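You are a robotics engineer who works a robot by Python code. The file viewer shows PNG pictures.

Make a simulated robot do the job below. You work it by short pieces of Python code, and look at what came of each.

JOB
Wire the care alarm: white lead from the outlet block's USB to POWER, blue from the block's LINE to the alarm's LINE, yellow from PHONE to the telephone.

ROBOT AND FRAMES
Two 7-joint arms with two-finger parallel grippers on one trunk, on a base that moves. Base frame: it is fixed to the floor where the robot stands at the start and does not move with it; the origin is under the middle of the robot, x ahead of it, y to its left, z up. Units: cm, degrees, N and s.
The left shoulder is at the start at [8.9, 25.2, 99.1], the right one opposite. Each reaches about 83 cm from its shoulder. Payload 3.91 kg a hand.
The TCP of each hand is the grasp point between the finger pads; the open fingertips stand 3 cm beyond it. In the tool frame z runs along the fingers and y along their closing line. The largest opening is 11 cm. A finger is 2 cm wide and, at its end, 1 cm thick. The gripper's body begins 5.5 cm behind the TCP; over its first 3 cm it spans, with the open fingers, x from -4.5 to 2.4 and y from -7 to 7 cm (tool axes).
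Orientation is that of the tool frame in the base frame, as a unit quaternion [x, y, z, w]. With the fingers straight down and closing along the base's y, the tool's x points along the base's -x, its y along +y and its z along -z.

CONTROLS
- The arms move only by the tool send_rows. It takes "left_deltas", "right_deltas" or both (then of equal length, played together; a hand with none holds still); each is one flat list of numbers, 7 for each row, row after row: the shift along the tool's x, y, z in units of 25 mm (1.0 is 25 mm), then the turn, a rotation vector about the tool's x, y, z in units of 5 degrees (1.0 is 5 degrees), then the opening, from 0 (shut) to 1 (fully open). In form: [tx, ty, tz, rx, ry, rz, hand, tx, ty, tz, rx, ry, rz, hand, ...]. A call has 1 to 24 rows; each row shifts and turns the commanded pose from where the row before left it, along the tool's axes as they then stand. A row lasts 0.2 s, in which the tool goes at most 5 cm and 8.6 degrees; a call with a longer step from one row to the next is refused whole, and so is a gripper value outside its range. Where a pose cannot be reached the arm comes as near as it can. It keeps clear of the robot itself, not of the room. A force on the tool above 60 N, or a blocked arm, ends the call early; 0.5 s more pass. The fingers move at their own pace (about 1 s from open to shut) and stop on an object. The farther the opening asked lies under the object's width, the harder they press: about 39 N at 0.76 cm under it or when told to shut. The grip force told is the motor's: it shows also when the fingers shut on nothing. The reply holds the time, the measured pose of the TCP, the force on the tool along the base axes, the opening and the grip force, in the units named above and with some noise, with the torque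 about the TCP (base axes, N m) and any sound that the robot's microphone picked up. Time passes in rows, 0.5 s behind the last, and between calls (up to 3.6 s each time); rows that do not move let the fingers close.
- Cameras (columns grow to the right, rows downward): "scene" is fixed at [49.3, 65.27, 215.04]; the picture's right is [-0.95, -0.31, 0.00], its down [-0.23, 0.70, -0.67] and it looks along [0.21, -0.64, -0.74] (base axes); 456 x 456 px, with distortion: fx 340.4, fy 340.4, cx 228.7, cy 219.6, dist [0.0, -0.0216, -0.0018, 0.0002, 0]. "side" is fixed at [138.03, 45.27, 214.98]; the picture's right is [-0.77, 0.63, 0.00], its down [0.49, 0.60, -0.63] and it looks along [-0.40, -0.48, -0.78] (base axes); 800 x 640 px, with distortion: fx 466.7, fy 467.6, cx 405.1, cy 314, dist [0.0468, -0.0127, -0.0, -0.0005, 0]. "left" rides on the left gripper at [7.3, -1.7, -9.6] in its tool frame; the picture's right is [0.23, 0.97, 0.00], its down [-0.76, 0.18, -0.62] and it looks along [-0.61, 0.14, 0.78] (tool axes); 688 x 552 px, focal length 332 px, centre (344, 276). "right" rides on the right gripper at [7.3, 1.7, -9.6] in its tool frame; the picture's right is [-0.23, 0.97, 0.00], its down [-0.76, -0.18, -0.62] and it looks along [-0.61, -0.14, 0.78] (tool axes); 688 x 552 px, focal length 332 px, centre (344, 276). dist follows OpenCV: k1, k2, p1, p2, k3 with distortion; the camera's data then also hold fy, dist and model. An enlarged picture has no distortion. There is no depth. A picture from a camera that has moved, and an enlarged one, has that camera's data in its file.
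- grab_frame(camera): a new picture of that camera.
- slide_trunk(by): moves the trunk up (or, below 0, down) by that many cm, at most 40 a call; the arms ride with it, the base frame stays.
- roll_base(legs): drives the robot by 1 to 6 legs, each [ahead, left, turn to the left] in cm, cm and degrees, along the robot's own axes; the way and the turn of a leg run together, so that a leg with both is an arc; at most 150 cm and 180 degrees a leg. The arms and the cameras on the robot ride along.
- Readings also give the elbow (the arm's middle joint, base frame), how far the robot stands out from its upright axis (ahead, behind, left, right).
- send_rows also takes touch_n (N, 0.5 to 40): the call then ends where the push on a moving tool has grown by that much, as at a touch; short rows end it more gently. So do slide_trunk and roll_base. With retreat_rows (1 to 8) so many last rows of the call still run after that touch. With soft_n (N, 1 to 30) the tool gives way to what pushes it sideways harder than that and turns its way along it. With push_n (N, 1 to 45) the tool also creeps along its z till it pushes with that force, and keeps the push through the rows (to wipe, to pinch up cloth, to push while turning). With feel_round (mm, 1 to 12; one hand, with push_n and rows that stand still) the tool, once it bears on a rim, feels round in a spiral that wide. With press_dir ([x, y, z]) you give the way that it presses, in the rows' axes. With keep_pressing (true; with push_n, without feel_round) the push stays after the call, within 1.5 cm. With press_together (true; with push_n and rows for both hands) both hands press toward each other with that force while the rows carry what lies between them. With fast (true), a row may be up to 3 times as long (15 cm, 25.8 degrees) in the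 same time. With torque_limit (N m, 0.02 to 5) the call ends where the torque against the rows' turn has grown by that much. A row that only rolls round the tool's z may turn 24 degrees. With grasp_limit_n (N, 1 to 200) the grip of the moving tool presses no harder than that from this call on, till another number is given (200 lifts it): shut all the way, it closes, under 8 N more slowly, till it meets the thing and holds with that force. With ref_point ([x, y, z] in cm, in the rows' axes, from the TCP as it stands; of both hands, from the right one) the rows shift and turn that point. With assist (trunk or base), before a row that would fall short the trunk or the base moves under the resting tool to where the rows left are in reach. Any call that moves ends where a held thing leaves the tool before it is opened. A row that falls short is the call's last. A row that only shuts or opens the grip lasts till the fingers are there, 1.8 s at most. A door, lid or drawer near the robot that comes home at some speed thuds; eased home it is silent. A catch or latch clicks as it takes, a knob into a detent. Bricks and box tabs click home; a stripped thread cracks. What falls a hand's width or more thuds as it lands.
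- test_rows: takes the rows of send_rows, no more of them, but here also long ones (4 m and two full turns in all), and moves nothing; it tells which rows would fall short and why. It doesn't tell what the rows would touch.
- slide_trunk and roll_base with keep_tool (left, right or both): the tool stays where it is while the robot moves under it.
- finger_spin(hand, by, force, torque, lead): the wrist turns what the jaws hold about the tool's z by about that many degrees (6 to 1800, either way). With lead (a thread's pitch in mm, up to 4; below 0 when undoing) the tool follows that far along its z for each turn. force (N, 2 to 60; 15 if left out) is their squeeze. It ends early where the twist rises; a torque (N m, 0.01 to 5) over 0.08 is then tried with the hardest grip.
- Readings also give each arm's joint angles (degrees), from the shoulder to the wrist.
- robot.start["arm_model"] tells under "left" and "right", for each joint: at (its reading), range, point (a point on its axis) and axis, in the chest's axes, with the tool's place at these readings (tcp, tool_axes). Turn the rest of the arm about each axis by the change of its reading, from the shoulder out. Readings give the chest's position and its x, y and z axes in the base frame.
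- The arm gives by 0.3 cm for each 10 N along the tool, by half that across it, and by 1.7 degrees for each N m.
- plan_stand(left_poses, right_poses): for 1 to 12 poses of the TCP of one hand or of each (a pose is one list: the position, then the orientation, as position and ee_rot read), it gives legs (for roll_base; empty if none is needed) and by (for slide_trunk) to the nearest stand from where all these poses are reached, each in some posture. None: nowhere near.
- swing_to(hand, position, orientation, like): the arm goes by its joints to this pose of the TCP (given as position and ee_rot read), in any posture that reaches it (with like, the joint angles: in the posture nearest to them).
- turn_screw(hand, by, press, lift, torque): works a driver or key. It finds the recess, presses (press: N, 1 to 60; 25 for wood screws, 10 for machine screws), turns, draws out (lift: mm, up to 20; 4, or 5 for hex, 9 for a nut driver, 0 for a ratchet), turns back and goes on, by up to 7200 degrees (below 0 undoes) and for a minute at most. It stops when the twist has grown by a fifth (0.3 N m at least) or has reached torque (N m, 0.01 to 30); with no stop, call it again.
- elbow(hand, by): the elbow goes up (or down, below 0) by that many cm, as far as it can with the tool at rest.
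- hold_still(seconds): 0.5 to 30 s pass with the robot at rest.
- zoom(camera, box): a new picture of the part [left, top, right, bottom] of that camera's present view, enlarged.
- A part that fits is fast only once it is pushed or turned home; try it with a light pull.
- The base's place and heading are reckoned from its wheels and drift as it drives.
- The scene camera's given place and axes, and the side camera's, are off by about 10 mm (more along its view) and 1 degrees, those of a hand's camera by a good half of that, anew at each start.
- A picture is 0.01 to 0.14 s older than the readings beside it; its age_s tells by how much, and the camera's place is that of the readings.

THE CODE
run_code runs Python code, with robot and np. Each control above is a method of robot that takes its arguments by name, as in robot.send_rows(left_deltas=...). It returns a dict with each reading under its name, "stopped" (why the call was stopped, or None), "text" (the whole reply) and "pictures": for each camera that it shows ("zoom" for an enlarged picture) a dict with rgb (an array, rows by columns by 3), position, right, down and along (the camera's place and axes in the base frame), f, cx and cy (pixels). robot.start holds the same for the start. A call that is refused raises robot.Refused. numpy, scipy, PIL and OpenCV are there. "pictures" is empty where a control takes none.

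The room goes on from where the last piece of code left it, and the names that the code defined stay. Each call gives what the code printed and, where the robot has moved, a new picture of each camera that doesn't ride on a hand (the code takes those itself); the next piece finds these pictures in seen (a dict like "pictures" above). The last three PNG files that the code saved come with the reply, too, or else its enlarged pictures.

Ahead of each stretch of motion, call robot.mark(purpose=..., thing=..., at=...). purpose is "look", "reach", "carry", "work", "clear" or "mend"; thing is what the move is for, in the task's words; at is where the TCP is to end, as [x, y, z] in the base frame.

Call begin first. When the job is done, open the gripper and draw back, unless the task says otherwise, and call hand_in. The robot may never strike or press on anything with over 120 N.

Request:
begin()

```text
The code runs in /workdir/runs/start0.
time: 0.0
left_position: [37.24, 32.29, 105.43]
left_ee_rot: [0.0, 1.0, 0.0, 0.001]
left_contact_force: [0.0, 0.4, -0.1]
left_ft_torque: [-0.02, 0.0, 0.01]
left_opening: 11.0
left_gripper_force: 0.0
left_joint angles: [166.2, 65.8, -88.1, 117.0, 124.4, -115.2, 59.4]
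left_elbow: [21.41, 54.17, 109.86]
right_position: [49.05, -9.25, 105.46]
right_ee_rot: [0.0, 1.0, -0.001, 0.001]
right_contact_force: [0.1, -0.1, -0.3]
right_ft_torque: [0.01, -0.01, -0.01]
right_opening: 10.99
right_gripper_force: 0.1
right_joint angles: [145.3, 21.5, -71.2, 88.6, 108.9, -115.2, 74.3]
right_elbow: [38.62, -34.92, 110.53]
trunk travel left (down, up): [-25.0, 26.4]
robot x, y, heading: [-0.14, -0.31, -0.0]
stands out: [53.5, 32.1, 61.1, 42.2]
chest position: [7.38, 0.01, 100.3]
chest axes: [[0.8068, 0.0, -0.5908], [0.0, 1.0, 0.0], [0.5908, 0.0, 0.8068]]
at 0 s; pictures: scene, side
```

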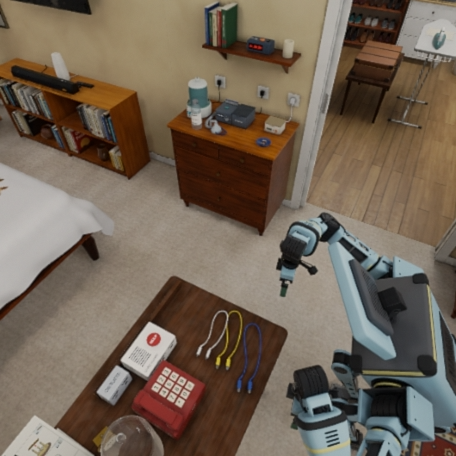

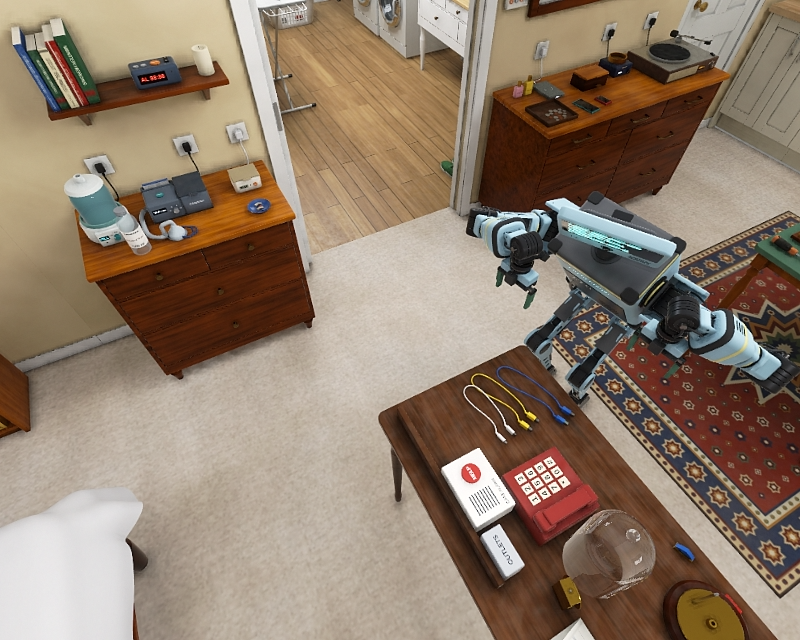

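```python
from PIL import Image
import cv2, json
def save(p,name):
    Image.fromarray(p['rgb'] if isinstance(p,dict) else p).save(name)
print(robot.start.keys())
for k,v in robot.start.items():
    if k not in ('pictures',): print(k, v)
z1=robot.zoom(camera='side',box=[420,340,640,600])
save(z1['pictures']['zoom'],'z1.png')
print({k:v for k,v in z1['pictures']['zoom'].items() if k!='rgb'}, z1['pictures']['zoom']['rgb'].shape)
z2=robot.zoom(camera='scene',box=[80,280,280,456])
save(z2['pictures']['zoom'],'z2.png')
print({k:v for k,v in z2['pictures']['zoom'].items() if k!='rgb'}, z2['pictures']['zoom']['rgb'].shape)
```

```text
dict_keys(['stopped', 'text', 'time', 'left_position', 'left_ee_rot', 'left_contact_force', 'left_ft_torque', 'left_opening', 'left_gripper_force', 'left_joint angles', 'left_elbow', 'right_position', 'right_ee_rot', 'right_contact_force', 'right_ft_torque', 'right_opening', 'right_gripper_force', 'right_joint angles', 'right_elbow', 'trunk travel left (down, up)', 'robot x, y, heading', 'stands out', 'chest position', 'chest axes', 'pictures', 'arm_model'])
stopped None
text time: 0.0
left_position: [37.24, 32.29, 105.43]
left_ee_rot: [0.0, 1.0, 0.0, 0.001]
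left_contact_force: [0.0, 0.4, -0.1]
left_ft_torque: [-0.02, 0.0, 0.01]
left_opening: 11.0
left_gripper_force: 0.0
left_joint angles: [166.2, 65.8, -88.1, 117.0, 124.4, -115.2, 59.4]
left_elbow: [21.41, 54.17, 109.86]
right_position: [49.05, -9.25, 105.46]
right_ee_rot: [0.0, 1.0, -0.001, 0.001]
right_contact_force: [0.1, -0.1, -0.3]
right_ft_torque: [0.01, -0.01, -0.01]
right_opening: 10.99
right_gripper_force: 0.1
right_joint angles: [145.3, 21.5, -71.2, 88.6, 108.9, -115.2, 74.3]
right_elbow: [38.62, -34.92, 110.53]
trunk travel left (down, up): [-25.0, 26.4]
robot x, y, heading: [-0.14, -0.31, -0.0]
stands out: [53.5, 32.1, 61.1, 42.2]
chest position: [7.38, 0.01, 100.3]
chest axes: [[0.8068, 0.0, -0.5908], [0.0, 1.0, 0.0], [0.5908, 0.0, 0.8068]]
time 0.0
left_position [37.24, 32.29, 105.43]
left_ee_rot [0.0, 1.0, 0.0, 0.001]
left_contact_force [0.0, 0.4, -0.1]
left_ft_torque [-0.02, 0.0, 0.01]
left_opening 11.0
left_gripper_force 0.0
left_joint angles [166.2, 65.8, -88.1, 117.0, 124.4, -115.2, 59.4]
left_elbow [21.41, 54.17, 109.86]
right_position [49.05, -9.25, 105.46]
right_ee_rot [0.0, 1.0, -0.001, 0.001]
right_contact_force [0.1, -0.1, -0.3]
right_ft_torque [0.01, -0.01, -0.01]
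right_opening 10.99
right_gripper_force 0.1
right_joint angles [145.3, 21.5, -71.2, 88.6, 108.9, -115.2, 74.3]
right_elbow [38.62, -34.92, 110.53]
trunk travel left (down, up) [-25.0, 26.4]
robot x, y, heading [-0.14, -0.31, -0.0]
stands out [53.5, 32.1, 61.1, 42.2]
chest position [7.38, 0.01, 100.3]
chest axes [[0.8068, 0.0, -0.5908], [0.0, 1.0, 0.0], [0.5908, 0.0, 0.8068]]
arm_model {'left': {'at': [166.18, 65.84, -88.09, 116.99, 124.44, -115.17, 59.4], 'range': [[-66.0, 170.0], [-23.0, 147.0], [-147.0, 147.0], [2.0, 144.0], [-164.0, 164.0], [-115.0, 115.0], [-172.0, 172.0]], 'point': [[2.0, 18.2, 0.0], [2.0, 25.2, 0.0], [2.98, 34.31, 3.97], [5.81, 54.34, 15.91], [7.51, 48.57, 24.24], [10.04, 32.3, 37.1], [13.29, 32.3, 32.66]], 'axis': [[0.0, -1.0, 0.0], [-0.9711, 0.0, 0.2389], [-0.0978, -0.9124, -0.3975], [0.9778, -0.0136, -0.2093], [-0.1209, 0.7786, -0.6157], [-0.6942, -0.5097, -0.5082], [-0.5907, 0.0001, 0.8069]], 'slides': [False, False, False, False, False, False, False], 'tcp': [21.26, 32.3, 21.77], 'tool_axes': [[-0.8069, -0.0007, -0.5907], [-0.0005, 1.0, -0.0005], [0.5907, -0.0001, -0.8069]]}, 'right': {'at': [145.35, 21.53, -71.21, 88.61, 108.9, -115.17, 74.33], 'range': [[-66.0, 170.0], [-23.0, 147.0], [-147.0, 147.0], [2.0, 144.0], [-164.0, 164.0], [-115.0, 115.0], [-172.0, 172.0]], 'point': [[2.0, -18.2, 0.0], [2.0, -25.2, 0.0], [7.28, -28.86, 7.64], [19.4, -34.77, 26.87], [20.46, -27.37, 33.92], [19.32, -9.16, 44.11], [22.57, -9.17, 39.67]], 'axis': [[0.0, -1.0, 0.0], [0.8226, 0.0, -0.5686], [0.5289, -0.367, 0.7652], [-0.846, -0.2996, 0.4411], [-0.0545, 0.8715, 0.4873], [0.7758, -0.2703, 0.5702], [0.5921, -0.0003, -0.8058]], 'slides': [False, False, False, False, False, False, False], 'tcp': [30.57, -9.17, 28.79], 'tool_axes': [[-0.8058, 0.0002, -0.5921],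 [0.0003, 1.0, -0.0001], [0.5921, -0.0003, -0.8058]]}}
{'position': array([138.03,  45.27, 214.98]), 'right': array([-0.7741,  0.6331,  0.    ]), 'down': array([ 0.4937,  0.6037, -0.6259]), 'along': array([-0.3963, -0.4845, -0.7799]), 'f': 1169.4, 'cx': 90.1, 'cy': -64.6, 'age_s': 0.048} (640, 800, 3)
{'position': array([ 49.3 ,  65.27, 215.04]), 'right': array([-0.9493, -0.3145,  0.    ]), 'down': array([-0.233 ,  0.7033, -0.6716]), 'along': array([ 0.2112, -0.6375, -0.7409]), 'f': 766.7, 'cx': 339.4, 'cy': -95.4, 'age_s': 0.035} (456, 456, 3)
at 0 s; pictures: z1.png, z2.png
```

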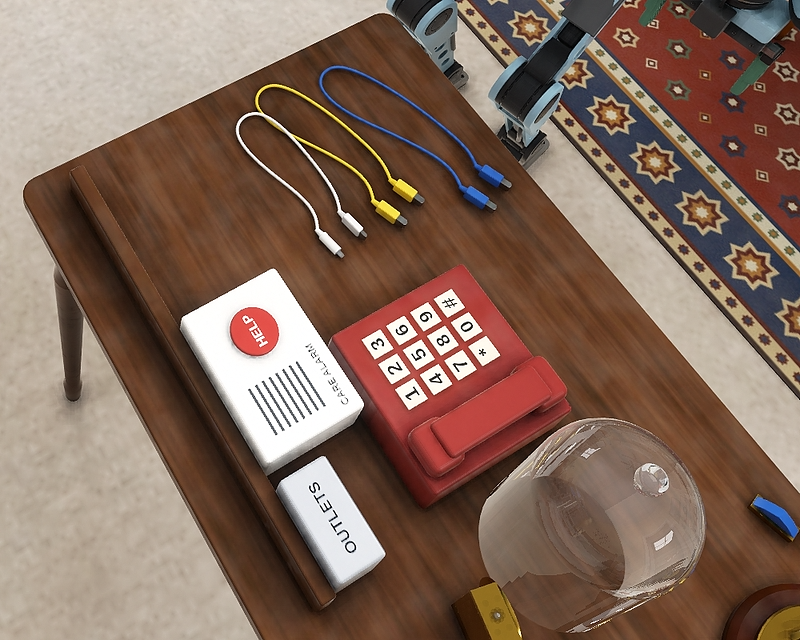

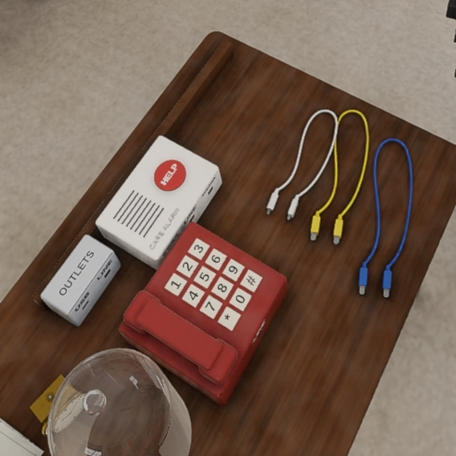

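```python
za=robot.zoom(camera='scene',box=[90,315,190,415])['pictures']['zoom']; 
save(cv2.resize(za['rgb'],None,fx=2,fy=2,interpolation=cv2.INTER_CUBIC),'z1.png')
L0=robot.grab_frame(camera='left')['pictures']['left']; save(L0,'l.png')
R0=robot.grab_frame(camera='right')['pictures']['right']; save(R0,'r.png')
for p in (L0,R0): print({k:v for k,v in p.items() if k!='rgb'})
```

```text
{'position': array([ 30.19,  30.59, 114.94]), 'right': array([-0.2265,  0.974 ,  0.002 ]), 'down': array([0.7617, 0.1759, 0.6236]), 'along': array([ 0.6071,  0.1427, -0.7817]), 'f': 332.5, 'cx': 344.0, 'cy': 276.0, 'age_s': 0.022}
{'position': array([ 41.75,  -7.49, 114.98]), 'right': array([ 2.273e-01,  9.738e-01, -5.000e-04]), 'down': array([ 0.761 , -0.1772,  0.624 ]), 'along': array([ 0.6076, -0.1422, -0.7814]), 'f': 332.5, 'cx': 344.0, 'cy': 276.0, 'age_s': 0.028}
at 0 s; pictures: z1.png, l.png, r.png
```

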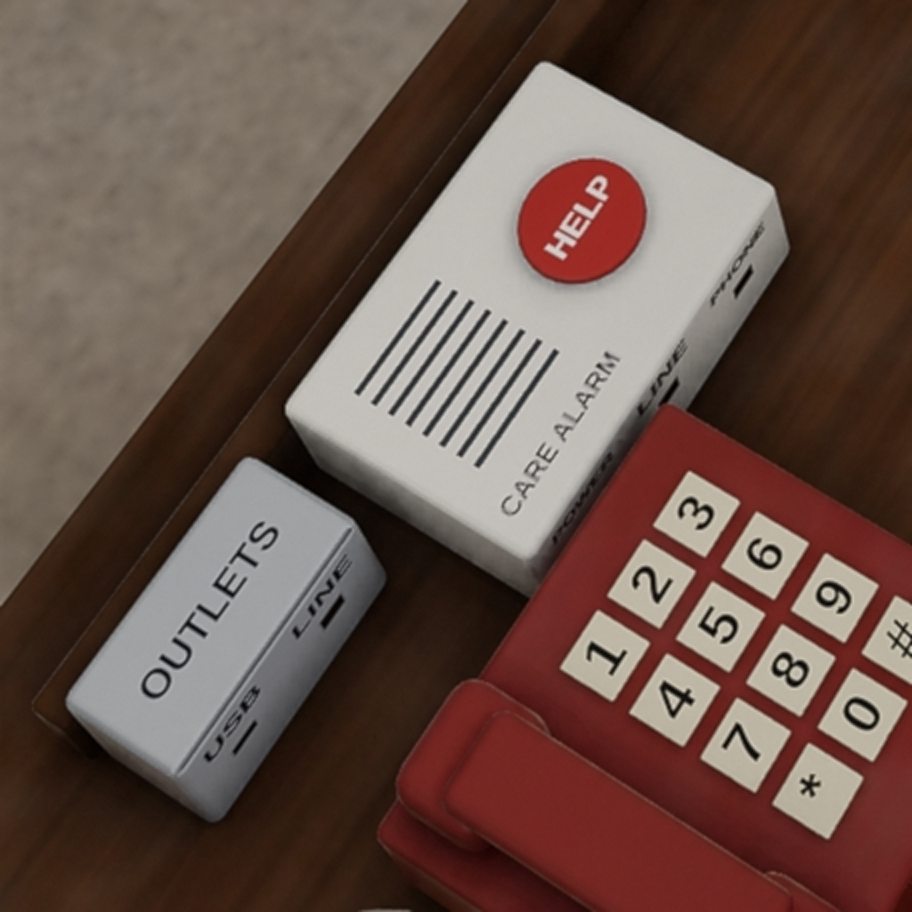

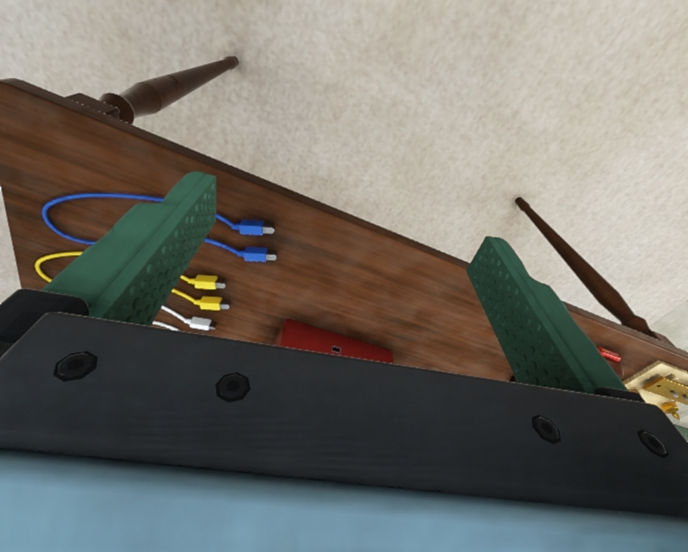

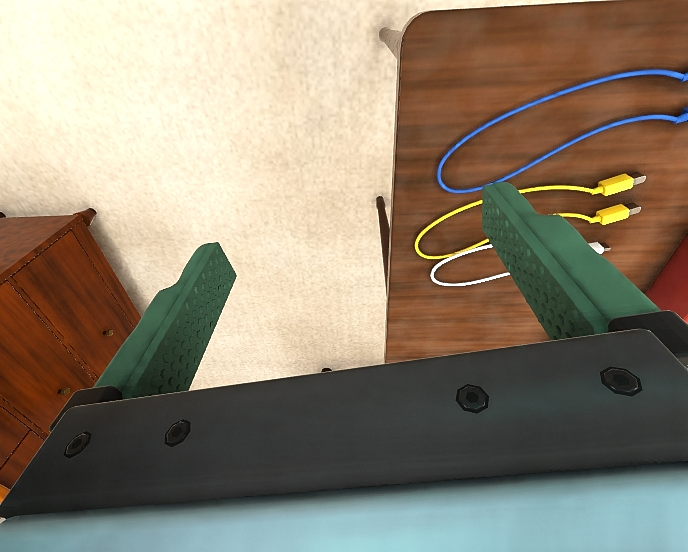

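```python
from scipy.spatial.transform import Rotation as Rot
from scipy.optimize import least_squares
np.set_printoptions(precision=2,suppress=True,linewidth=160)
def ray(p,u,v):
    d=np.array(p['along'])+(u-p['cx'])/p['f']*np.array(p['right'])+(v-p['cy'])/p['f']*np.array(p['down'])
    return np.array(p['position'],float), d/np.linalg.norm(d)
def proj(p,X):
    d=np.array(X,float)-p['position']
    z=d@p['along']
    return np.stack([p['cx']+p['f']*(d@p['right'])/z, p['cy']+p['f']*(d@p['down'])/z],-1)
def onz(p,u,v,z):
    o,d=ray(p,u,v); return o+d*(z-o[2])/d[2]
def tri(obs):
    A=np.zeros((3,3));b=np.zeros(3)
    rs=[ray(*o) for o in obs]
    for o,d in rs:
        M=np.eye(3)-np.outer(d,d);A+=M;b+=M@o
    X=np.linalg.solve(A,b)
    return X,[float(np.linalg.norm(np.cross(X-o,d))) for o,d in rs]
def zoom(cam,box,name=None,s=1):
    p=robot.zoom(camera=cam,box=[int(b) for b in box])['pictures']['zoom']
    if s!=1:
        p=dict(p);p['rgb']=cv2.resize(p['rgb'],None,fx=s,fy=s,interpolation=cv2.INTER_CUBIC)
        p['f']*=s;p['cx']=(p['cx']+.5)*s-.5;p['cy']=(p['cy']+.5)*s-.5
    if name: save(p,name)
    return p
S1=z1['pictures']['zoom']; C1=z2['pictures']['zoom']
Sa=zoom('side',[450,355,590,467],'z1.png')
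Ca=zoom('scene',[180,300,276,396],'z2.png',2)
Sb=zoom('side',[430,440,610,590],'z3.png')
```

```text
at 0 s; pictures: z1.png, z2.png, z3.png
```

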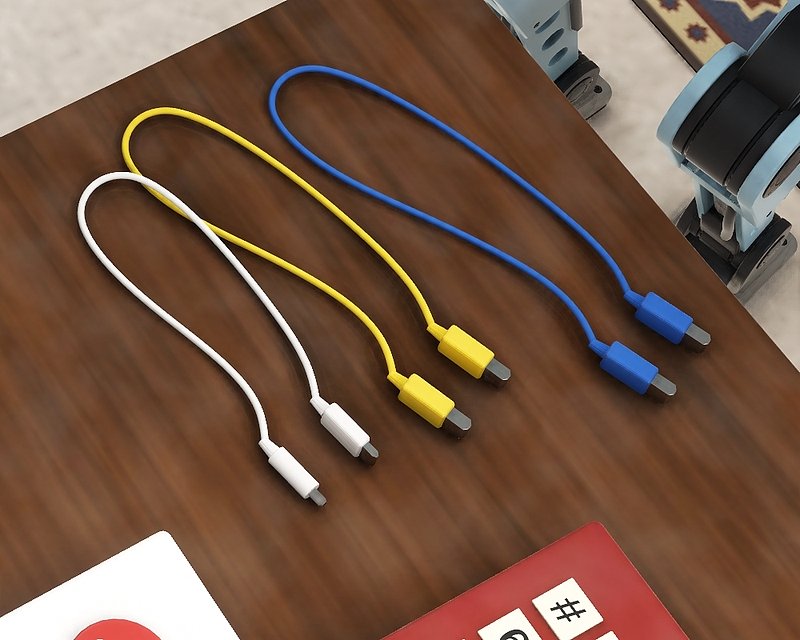

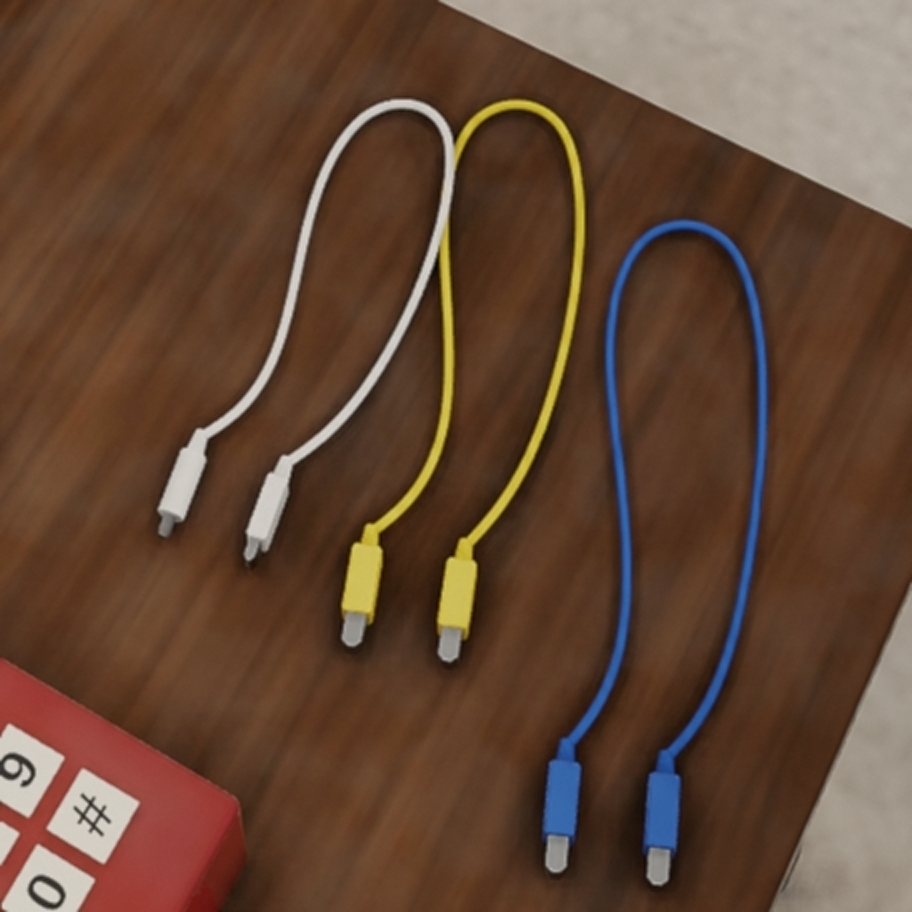

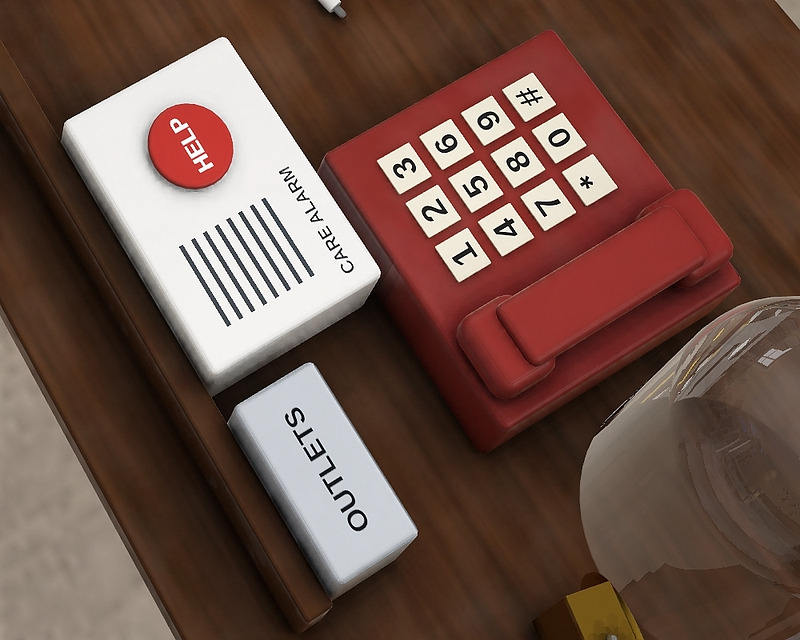

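```python
Za=dict(za); Za['rgb']=cv2.resize(za['rgb'],None,fx=2,fy=2,interpolation=cv2.INTER_CUBIC); Za['f']=za['f']*2; Za['cx']=(za['cx']+.5)*2-.5; Za['cy']=(za['cy']+.5)*2-.5
pts={
'alarm back right(-y) top':[(Za,543,62),(Sb,63,124)],
'alarm front -y top':[(Za,775,186),(Sb,224,37)],
'alarm front +y top':[(Za,532,560),(Sb,381,272)],
'alarm back +y top':[(Za,286,408),(Sb,208,377)],
'help':[(Za,582,220),(Sb,191,145)],
'block back -y':[(Za,249,457),(Sb,232,406)],
'block front -y':[(Za,353,519),(Sb,311,362)],
'block front +y':[(Za,173,774),(Sb,417,531)],
'block back +y':[(Za,66,704),(Sb,337,584)],
'phone back -y top':[(Za,668,404),(Sb,326,153)],
'key3':[(Za,696,513),(Sb,404,168)],
'key1':[(Za,604,656),(Sb,463,254)],
'key*':[(Za,818,791),(Sb,590,180)],
'phone front -y top':[(Ca,238,797),(Sb,553,30)],
'w1 tip':[(Ca,164,533),(Sa,323,502)],
'w1 boot':[(Ca,201,433),(Sa,265,442)],
'w2 tip':[(Ca,250,558),(Sa,375,456)],
'w2 boot':[(Ca,287,460),(Sa,316,400)],
'y1 tip':[(Ca,351,644),(Sa,468,427)],
'y1 boot':[(Ca,371,527),(Sa,393,376)],
'y2 tip':[(Ca,448,659),(Sa,507,377)],
'y2 boot':[(Ca,465,542),(Sa,433,327)],
'b1 tip':[(Ca,556,869),(Sa,674,392)],
'b1 boot':[(Ca,567,743),(Sa,594,343)],
'b2 tip':[(Ca,658,882),(Sa,709,341)],
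'b2 boot':[(Ca,666,755),(Sa,629,295)],
}
P={}
for k,o in pts.items():
    P[k],e=tri(o); print(k,P[k],np.round(e,2))
```

```text
alarm back right(-y) top [99.41 15.19 84.67] [1.32 1.32]
alarm front -y top [87.04 17.38 84.59] [1.11 1.11]
alarm front +y top [90.05 34.53 83.94] [1.28 1.28]
alarm back +y top [102.77  32.19  83.83] [1.38 1.38]
help [94.14 21.52 85.34] [1.27 1.27]
block back -y [102.97  34.44  84.35] [1.5 1.5]
block front -y [97.53 35.54 84.62] [1.3 1.3]
block front +y [99.44 45.98 84.34] [1.45 1.45]
block back +y [104.95  44.99  83.99] [1.52 1.52]
phone back -y top [87.41 27.23 84.37] [1.27 1.27]
key3 [84.32 31.02 84.64] [1.18 1.18]
key1 [85.46 37.06 84.5 ] [1.25 1.25]
key* [75.45 38.96 84.23] [1.09 1.09]
phone front -y top [69.36 30.72 84.27] [0.86 0.86]
w1 tip [76.94 20.21 78.48] [1.1 1.1]
w1 boot [76.98 15.89 78.75] [1.06 1.06]
w2 tip [73.06 20.24 78.94] [1.06 1.06]
w2 boot [73.06 15.91 78.82] [1. 1.]
y1 tip [67.89 22.23 78.93] [1. 1.]
y1 boot [68.72 17.53 78.83] [0.93 0.93]
y2 tip [63.93 21.57 78.85] [0.96 0.96]
y2 boot [64.77 16.91 78.82] [0.9 0.9]
b1 tip [57.4  27.82 78.67] [0.86 0.86]
b1 boot [58.38 23.12 78.47] [0.87 0.87]
b2 tip [53.47 27.07 78.72] [0.82 0.82]
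b2 boot [54.48 22.37 78.41] [0.8 0.8]
at 0 s; pictures: none, as the robot has not moved
```

```python
La=zoom('left',[160,205,330,345],'z1.png')
Lb=zoom('left',[270,290,400,390],'z2.png')
Ra=zoom('right',[570,150,688,270],'z3.png')
```

```text
at 0 s; pictures: z1.png, z2.png, z3.png
```

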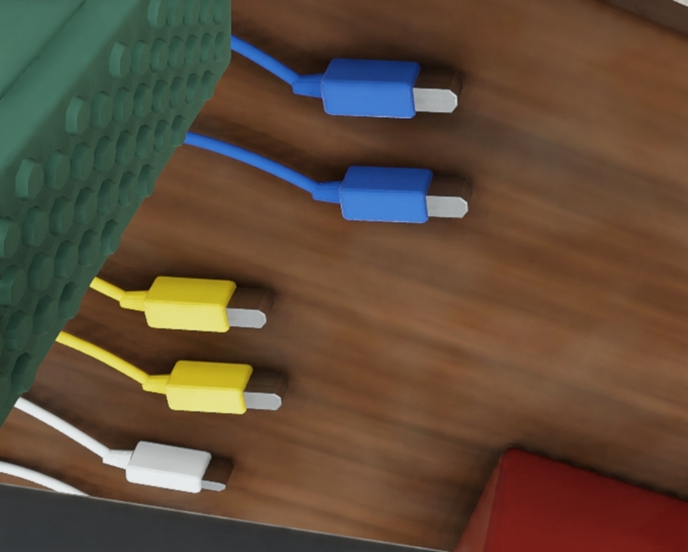

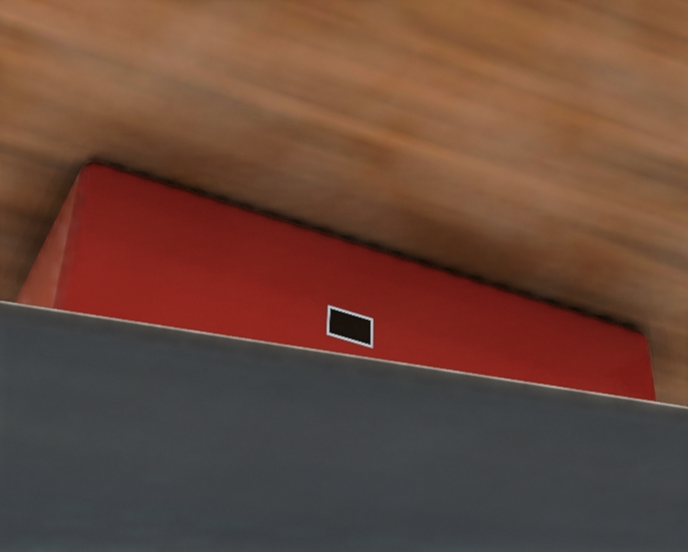

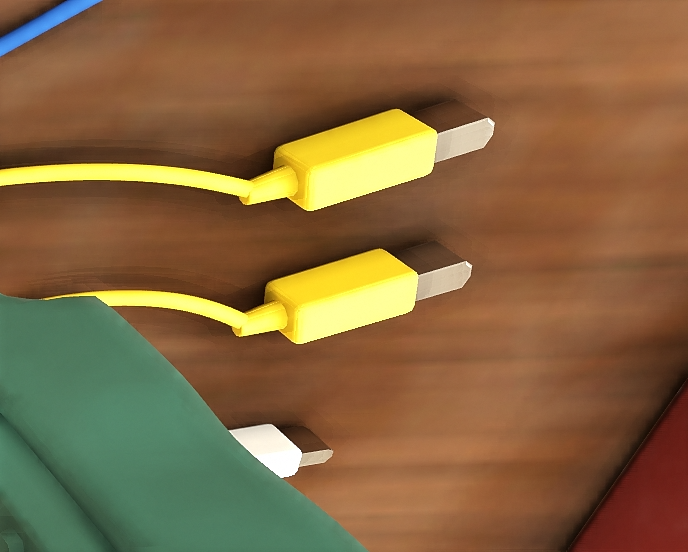

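```python
obs={k:[(('scene' if (p is Za or p is Ca) else 'side'),p,u,v) for p,u,v in o] for k,o in pts.items()}
obs['b2 tip'].append(('left',La,458,101)); obs['b1 tip'].append(('left',La,467,207))
obs['y2 tip'].append(('left',La,266,319)); obs['y1 tip'].append(('left',La,281,402)); obs['w2 tip'].append(('left',La,226,487))
obs['b2 boot'].append(('left',La,294,87)); obs['b1 boot'].append(('left',La,314,191)); obs['y2 boot'].append(('left',La,122,300)); obs['y1 boot'].append(('left',La,144,383)); obs['w2 boot'].append(('left',La,104,458))
obs['y2 tip'].append(('right',Ra,493,127)); obs['y1 tip'].append(('right',Ra,471,271)); obs['w2 tip'].append(('right',Ra,333,454))
obs['y2 boot'].append(('right',Ra,243,194)); obs['y1 boot'].append(('right',Ra,236,326))
def corr(p,c):
    # c: dpos(3, base), drot (3, base, rad)
    q=dict(p); R=Rot.from_rotvec(c[3:])
    q['position']=np.array(p['position'])+c[:3]
    for k in ('right','down','along'): q[k]=R.apply(p[k])
    return q
cams=['scene','side','left','right']; keys=list(obs)
sig={'scene':(1.0,1.0),'side':(1.0,1.0),'left':(.35,.4),'right':(.35,.4)}
def res(x):
    C={c:x[6*i:6*i+6] for i,c in enumerate(cams)}; X=x[24:].reshape(-1,3); r=[]
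    for c in cams: r+=list(C[c][:3]/sig[c][0])+list(np.degrees(C[c][3:])/sig[c][1])
    for k,Xk in zip(keys,X):
        for c,p,u,v in obs[k]:
            r+=list((proj(corr(p,C[c]),Xk)-[u,v])/2.0)
    return np.array(r)
s=least_squares(res,np.r_[np.zeros(24),np.array([P[k] for k in keys]).ravel()])
CC={c:s.x[6*i:6*i+6] for i,c in enumerate(cams)}
for c in cams: print(c,CC[c][:3],np.degrees(CC[c][3:]))
P=dict(zip(keys,s.x[24:].reshape(-1,3)))
for k in keys: print(k,P[k])
print(np.sqrt(np.mean(s.fun[24:]**2))*2)
```

```text
scene [-0.   -0.07 -0.1 ] [-0.67  0.42 -0.87]
side [-0.01  0.43  1.27] [0.3  0.6  0.49]
left [ 0.22 -0.37 -0.16] [-0.1  -0.09  0.1 ]
right [-0.22  0.33  0.01] [ 0.23  0.32 -0.06]
alarm back right(-y) top [97.65 14.38 85.17]
alarm front -y top [85.28 16.69 85.52]
alarm front +y top [88.36 33.95 85.37]
alarm back +y top [101.03  31.5   84.85]
help [92.4  20.84 86.19]
block back -y [101.24  33.8   85.42]
block front -y [95.81 34.88 85.89]
block front +y [97.75 45.33 85.91]
block back +y [103.23  44.31  85.39]
phone back -y top [85.71 26.66 85.6 ]
key3 [82.65 30.47 86.09]
key1 [83.81 36.52 86.12]
key* [73.9  38.46 86.2 ]
phone front -y top [67.78 30.22 86.16]
w1 tip [75.2  19.64 79.81]
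w1 boot [75.2  15.28 79.93]
w2 tip [71.32 19.84 80.64]
w2 boot [71.29 15.27 80.11]
y1 tip [66.22 21.8  80.64]
y1 boot [66.97 16.88 80.06]
y2 tip [62.31 21.19 80.62]
y2 boot [63.09 16.27 80.06]
b1 tip [55.91 27.45 80.81]
b1 boot [56.79 22.64 80.29]
b2 tip [52.01 26.77 80.93]
b2 boot [52.94 21.95 80.43]
0.8420771742455697
at 0 s; pictures: none, as the robot has not moved
```

```python
def onplane(p,u,v,X0,n):
    o,d=ray(p,u,v); n=np.array(n,float); return o+d*((np.array(X0)-o)@n)/(d@n)
a=np.radians(-10.6); U=np.array([np.cos(a),np.sin(a),0]); W=np.array([-np.sin(a),np.cos(a),0]); Z=np.array([0,0,1.])
def uw(X): X=np.array(X); return np.array([X@U,X@W,X[...,2]]).T
def xyz(u,w,z): return u*U+w*W+z*Z
for k in keys: print(k,uw(P[k]))
Lbc=corr(Lb,CC['left']); Zac=corr(Za,CC['scene']); Sbc=corr(Sb,CC['side']); S1c=corr(S1,CC['side']); C1c=corr(C1,CC['scene'])
print('phone socket')
for u,v in [(328,306),(373,319),(372,347),(327,335),(88,163),(646,331)]:
    print(uw(onplane(Lbc,u,v,P['phone front -y top']-0.2*U,U)))
print('alarm sockets')
for u,v in [(743,282),(671,391),(735,297),(752,266),(790,249)]:
    print(uw(onplane(Zac,u,v,P['alarm front -y top']-0.1*U,U)))
print('block')
for u,v in [(332,611),(245,737),(386,578),(216,821)]:
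    print(uw(onplane(Zac,u,v,P['block front -y']-0.1*U,U)))
print('table')
for nm,u,v in [('corner far -y',22,190),('corner near -y',385,12),('near edge',800,470),('far edge',257,638)]:
    print(nm,uw(onz(S1c,u,v,79.5)),onz(S1c,u,v,79.5))
print('rail',uw(onz(S1c,80,168,83)),uw(onz(S1c,328,600,83)))
for nm,u,v in [('phone +y back bottom',487,452),('phone +y front',741,281)]:
    print(nm,uw(onz(Sbc,u,v,79.5)),uw(onz(Sbc,u,v,86)))
print('dome knob',tri([(S1c,651,479),(C1c,94,402)]), uw(tri([(S1c,651,479),(C1c,94,402)])[0]))
Sc=zoom('side',[480,480,700,640],'z1.png')
Cc=zoom('scene',[80,360,200,456],'z2.png',2)
Cd=zoom('scene',[120,350,220,450],'z3.png',2)
```

```text
alarm back right(-y) top [93.34 32.1  85.17]
alarm front -y top [80.75 32.09 85.52]
alarm front +y top [80.61 49.63 85.37]
alarm back +y top [93.52 49.54 84.85]
help [86.99 37.48 86.19]
block back -y [93.3  51.85 85.42]
block front -y [87.76 51.91 85.89]
block front +y [87.74 62.54 85.91]
block back +y [93.32 62.55 85.39]
phone back -y top [79.34 41.97 85.6 ]
key3 [75.63 45.15 86.09]
key1 [75.66 51.31 86.12]
key* [65.57 51.4  86.2 ]
phone front -y top [61.07 42.17 86.16]
w1 tip [70.3  33.14 79.81]
w1 boot [71.11 28.85 79.93]
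w2 tip [66.46 32.62 80.64]
w2 boot [67.27 28.12 80.11]
y1 tip [61.08 33.61 80.64]
y1 boot [62.72 28.91 80.06]
y2 tip [57.35 32.29 80.62]
y2 boot [59.02 27.6  80.06]
b1 tip [49.9  37.27 80.81]
b1 boot [51.65 32.7  80.29]
b2 tip [46.2  35.88 80.93]
b2 boot [48.   31.31 80.43]
phone socket
[60.87 49.43 82.5 ]
[60.87 50.81 82.51]
[60.87 50.79 83.51]
[60.87 49.43 83.53]
[60.87 41.99 79.84]
[60.87 59.97 79.98]
alarm sockets
[80.65 35.32 82.23]
[80.65 40.7  82.27]
[80.65 35.97 82.01]
[80.65 34.59 82.41]
[80.65 32.2  79.21]
block
[87.66 54.51 82.17]
[87.66 59.85 82.08]
[87.66 52.   79.21]
[87.66 62.52 79.38]
table
corner far -y [101.2    6.58  79.5 ] [100.69 -12.15  79.5 ]
corner near -y [43.01  5.83 79.5 ] [43.35 -2.18 79.5 ]
near edge [40.13 77.11 79.5 ] [53.63 68.41 79.5 ]
far edge [102.    62.29  79.5 ] [111.71  42.46  79.5 ]
rail [94.07  8.91 83.  ] [94.51 63.09 83.  ]
phone +y back bottom [79.22 60.62 79.5 ] [81.5  61.08 86.  ]
phone +y front [57.97 60.24 79.5 ] [61.26 60.72 86.  ]
dome knob (array([ 81.66,  56.04, 107.17]), [0.03262725537459892, 0.032627255374596854]) [ 69.96  70.11 107.17]
at 0 s; pictures: z1.png, z2.png, z3.png
```

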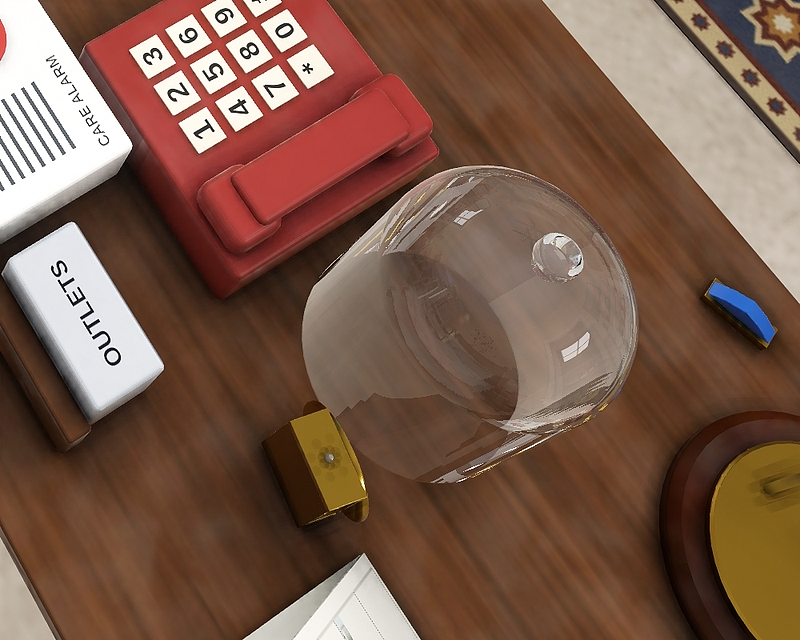

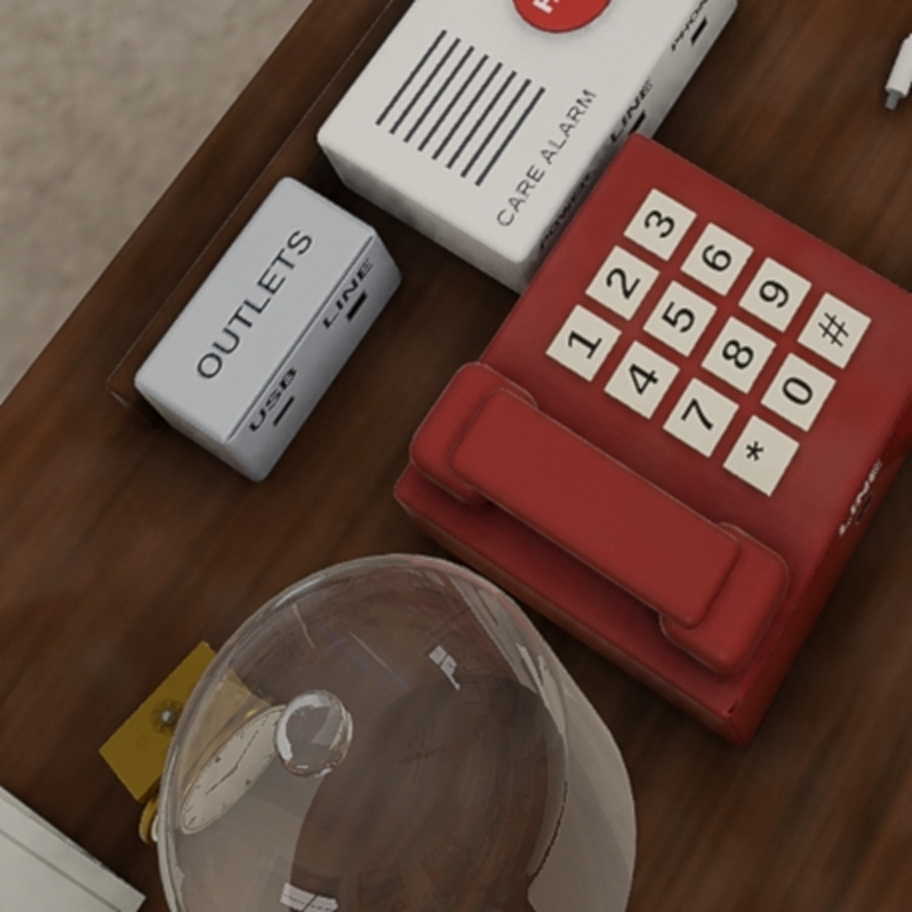

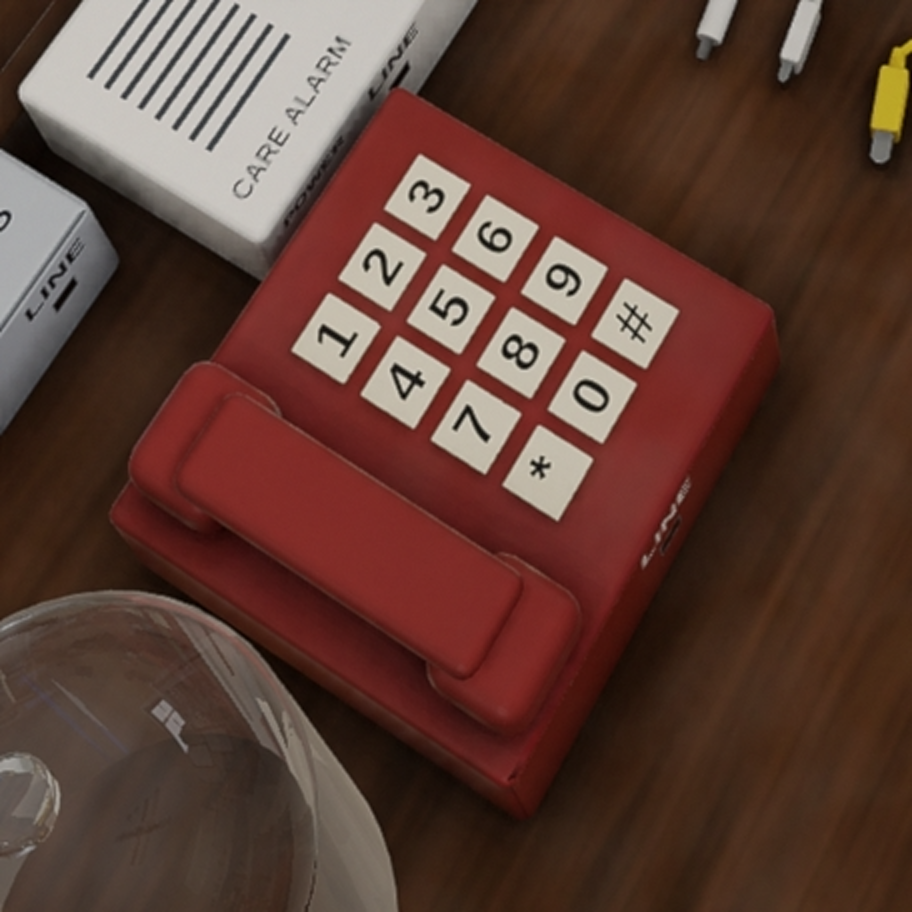

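```python
H1=zoom('scene',[255,205,355,305],'z1.png',2)
H2=zoom('side',[460,200,610,320],'z2.png')
H3=zoom('side',[480,400,540,448],'z3.png')
```

```text
at 0 s; pictures: z1.png, z2.png, z3.png
```

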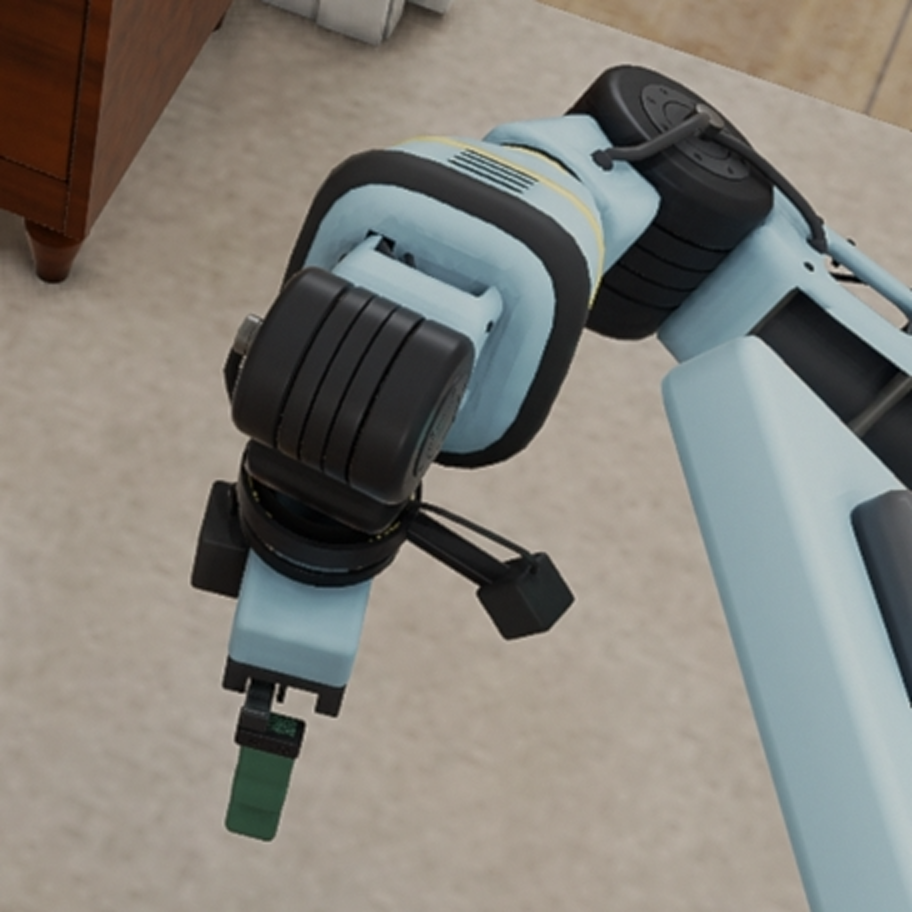

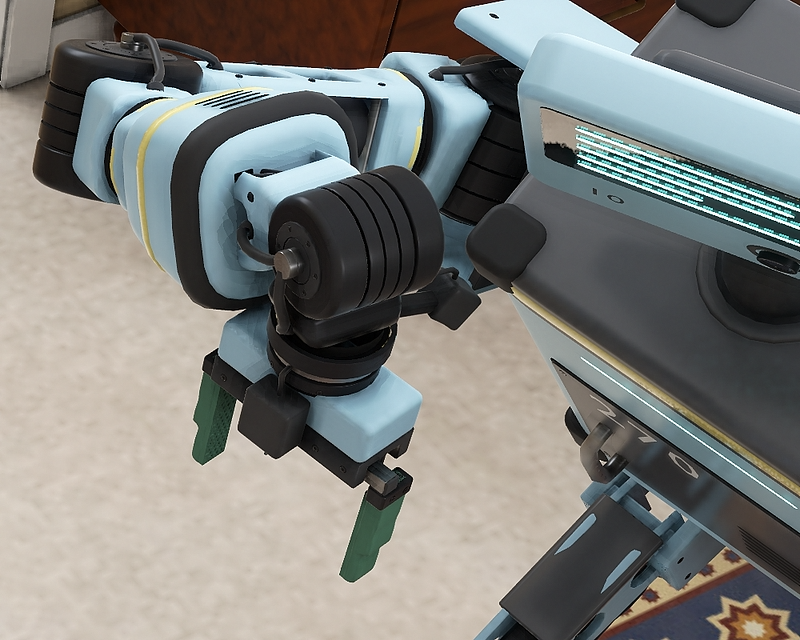

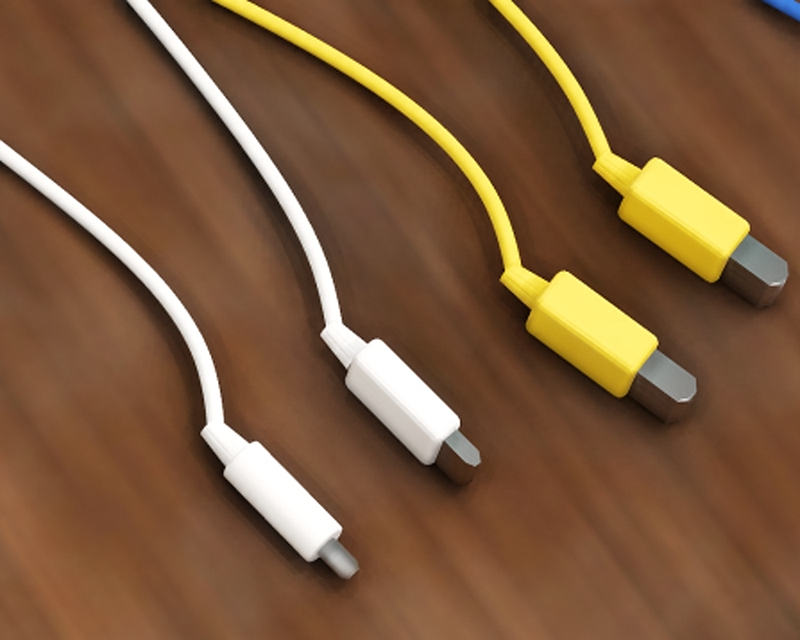

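```python
Scc=corr(Sc,CC['side']); Ccc=corr(Cc,CC['scene']); Cac=corr(Ca,CC['scene']); Sac=corr(Sa,CC['side']); Cdc=corr(Cd,CC['scene'])
def draw(p,polys,name,s=1):
    im=p['rgb'].copy()
    for X,col in polys:
        q=proj(p,np.array(X))
        if len(q)==1: cv2.circle(im,tuple(np.round(q[0]).astype(int)),3,col,1)
        else: cv2.polylines(im,[np.round(q*16).astype(np.int32)],False,col,1,cv2.LINE_AA,4)
    save(im,name)
k=tri([(Scc,558,257),(Ccc,314,732)])[0]; print(uw(k))
th=np.linspace(0,2*np.pi,60)
circ=lambda c,r,z:[xyz(c[0]+r*np.cos(t),c[1]+r*np.sin(t),z) for t in th]
c=uw(k)
pl=[(circ(c,7.5,z),(0,255,0)) for z in (79.4,90,99)]
draw(Scc,pl,'z1.png'); draw(Ccc,pl,'z2.png')
# cables by epipolar matching
from scipy import ndimage
def mask(p,col):
    r,g,b=[p['rgb'][...,i].astype(int) for i in range(3)]
    if col=='b': return (b>r+40)&(b>g+20)
    if col=='y': return (r>150)&(g>140)&(b<g-60)
    if col=='w': return (r>170)&(g>170)&(b>170)
for col,pp in {'w':[(230,413),(272,365),(293,290),(312,200),(400,104),(450,170),(425,280),(380,370),(330,432)],'y':[(400,510),(440,440),(448,350),(445,270),(515,104),(580,220),(560,370),(510,495)],'b':[(600,700),(626,600),(615,440),(612,310),(685,226),(762,400),(742,600),(700,725)]}.items():
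    m=ndimage.distance_transform_edt(mask(Sac,col))
    for u,v in pp:
        zs=np.arange(78.5,84,.05); q=proj(Sac,np.array([onz(Cac,u,v,z) for z in zs]))
        val=ndimage.map_coordinates(m,[q[:,1],q[:,0]],order=1)
        i=np.argmax(val); print(col,uw(onz(Cac,u,v,zs[i])),round(val[i],1))
print('handset',uw(tri([(Scc,263,222),(Cdc,175,478)])[0]),uw(tri([(Scc,407,130),(Cdc,468,675)])[0]))
G=zoom('side',[500,260,700,420],'z3.png')
```

```text
[ 69.96  70.11 107.17]
w [70.45 27.53 80.  ] 3.5
w [70.07 24.66 79.45] 3.3
w [70.98 21.28 79.45] 2.8
w [72.31 17.28 79.6 ] 3.2
w [71.19 11.11 79.25] 3.1
w [67.42 13.28 80.1 ] 2.8
w [66.08 18.09 79.4 ] 3.3
w [65.85 22.61 79.4 ] 2.9
w [66.33 26.13 79.75] 3.0
y [62.05 27.71 80.  ] 3.6
y [62.02 24.23 79.8 ] 3.3
y [63.63 20.52 79.65] 3.0
y [65.48 17.35 79.6 ] 2.3
y [66.51  8.62 79.3 ] 3.1
y [61.26 12.45 79.7 ] 2.9
y [58.96 18.95 79.5 ] 2.6
y [58.29 24.95 79.95] 3.5
b [51.24 30.69 80.35] 3.3
b [52.1 26.5 79.9] 3.4
b [55.46 20.69 79.8 ] 3.2
b [58.14 15.53 79.7 ] 3.3
b [57.08 10.22 79.15] 3.5
b [50.66 16.11 79.75] 3.1
b [47.9  24.16 79.7 ] 3.3
b [47.32 29.51 79.9 ] 3.5
handset [77.08 58.7  89.24] [63.77 58.72 89.05]
at 0 s; pictures: z1.png, z2.png, z3.png
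```

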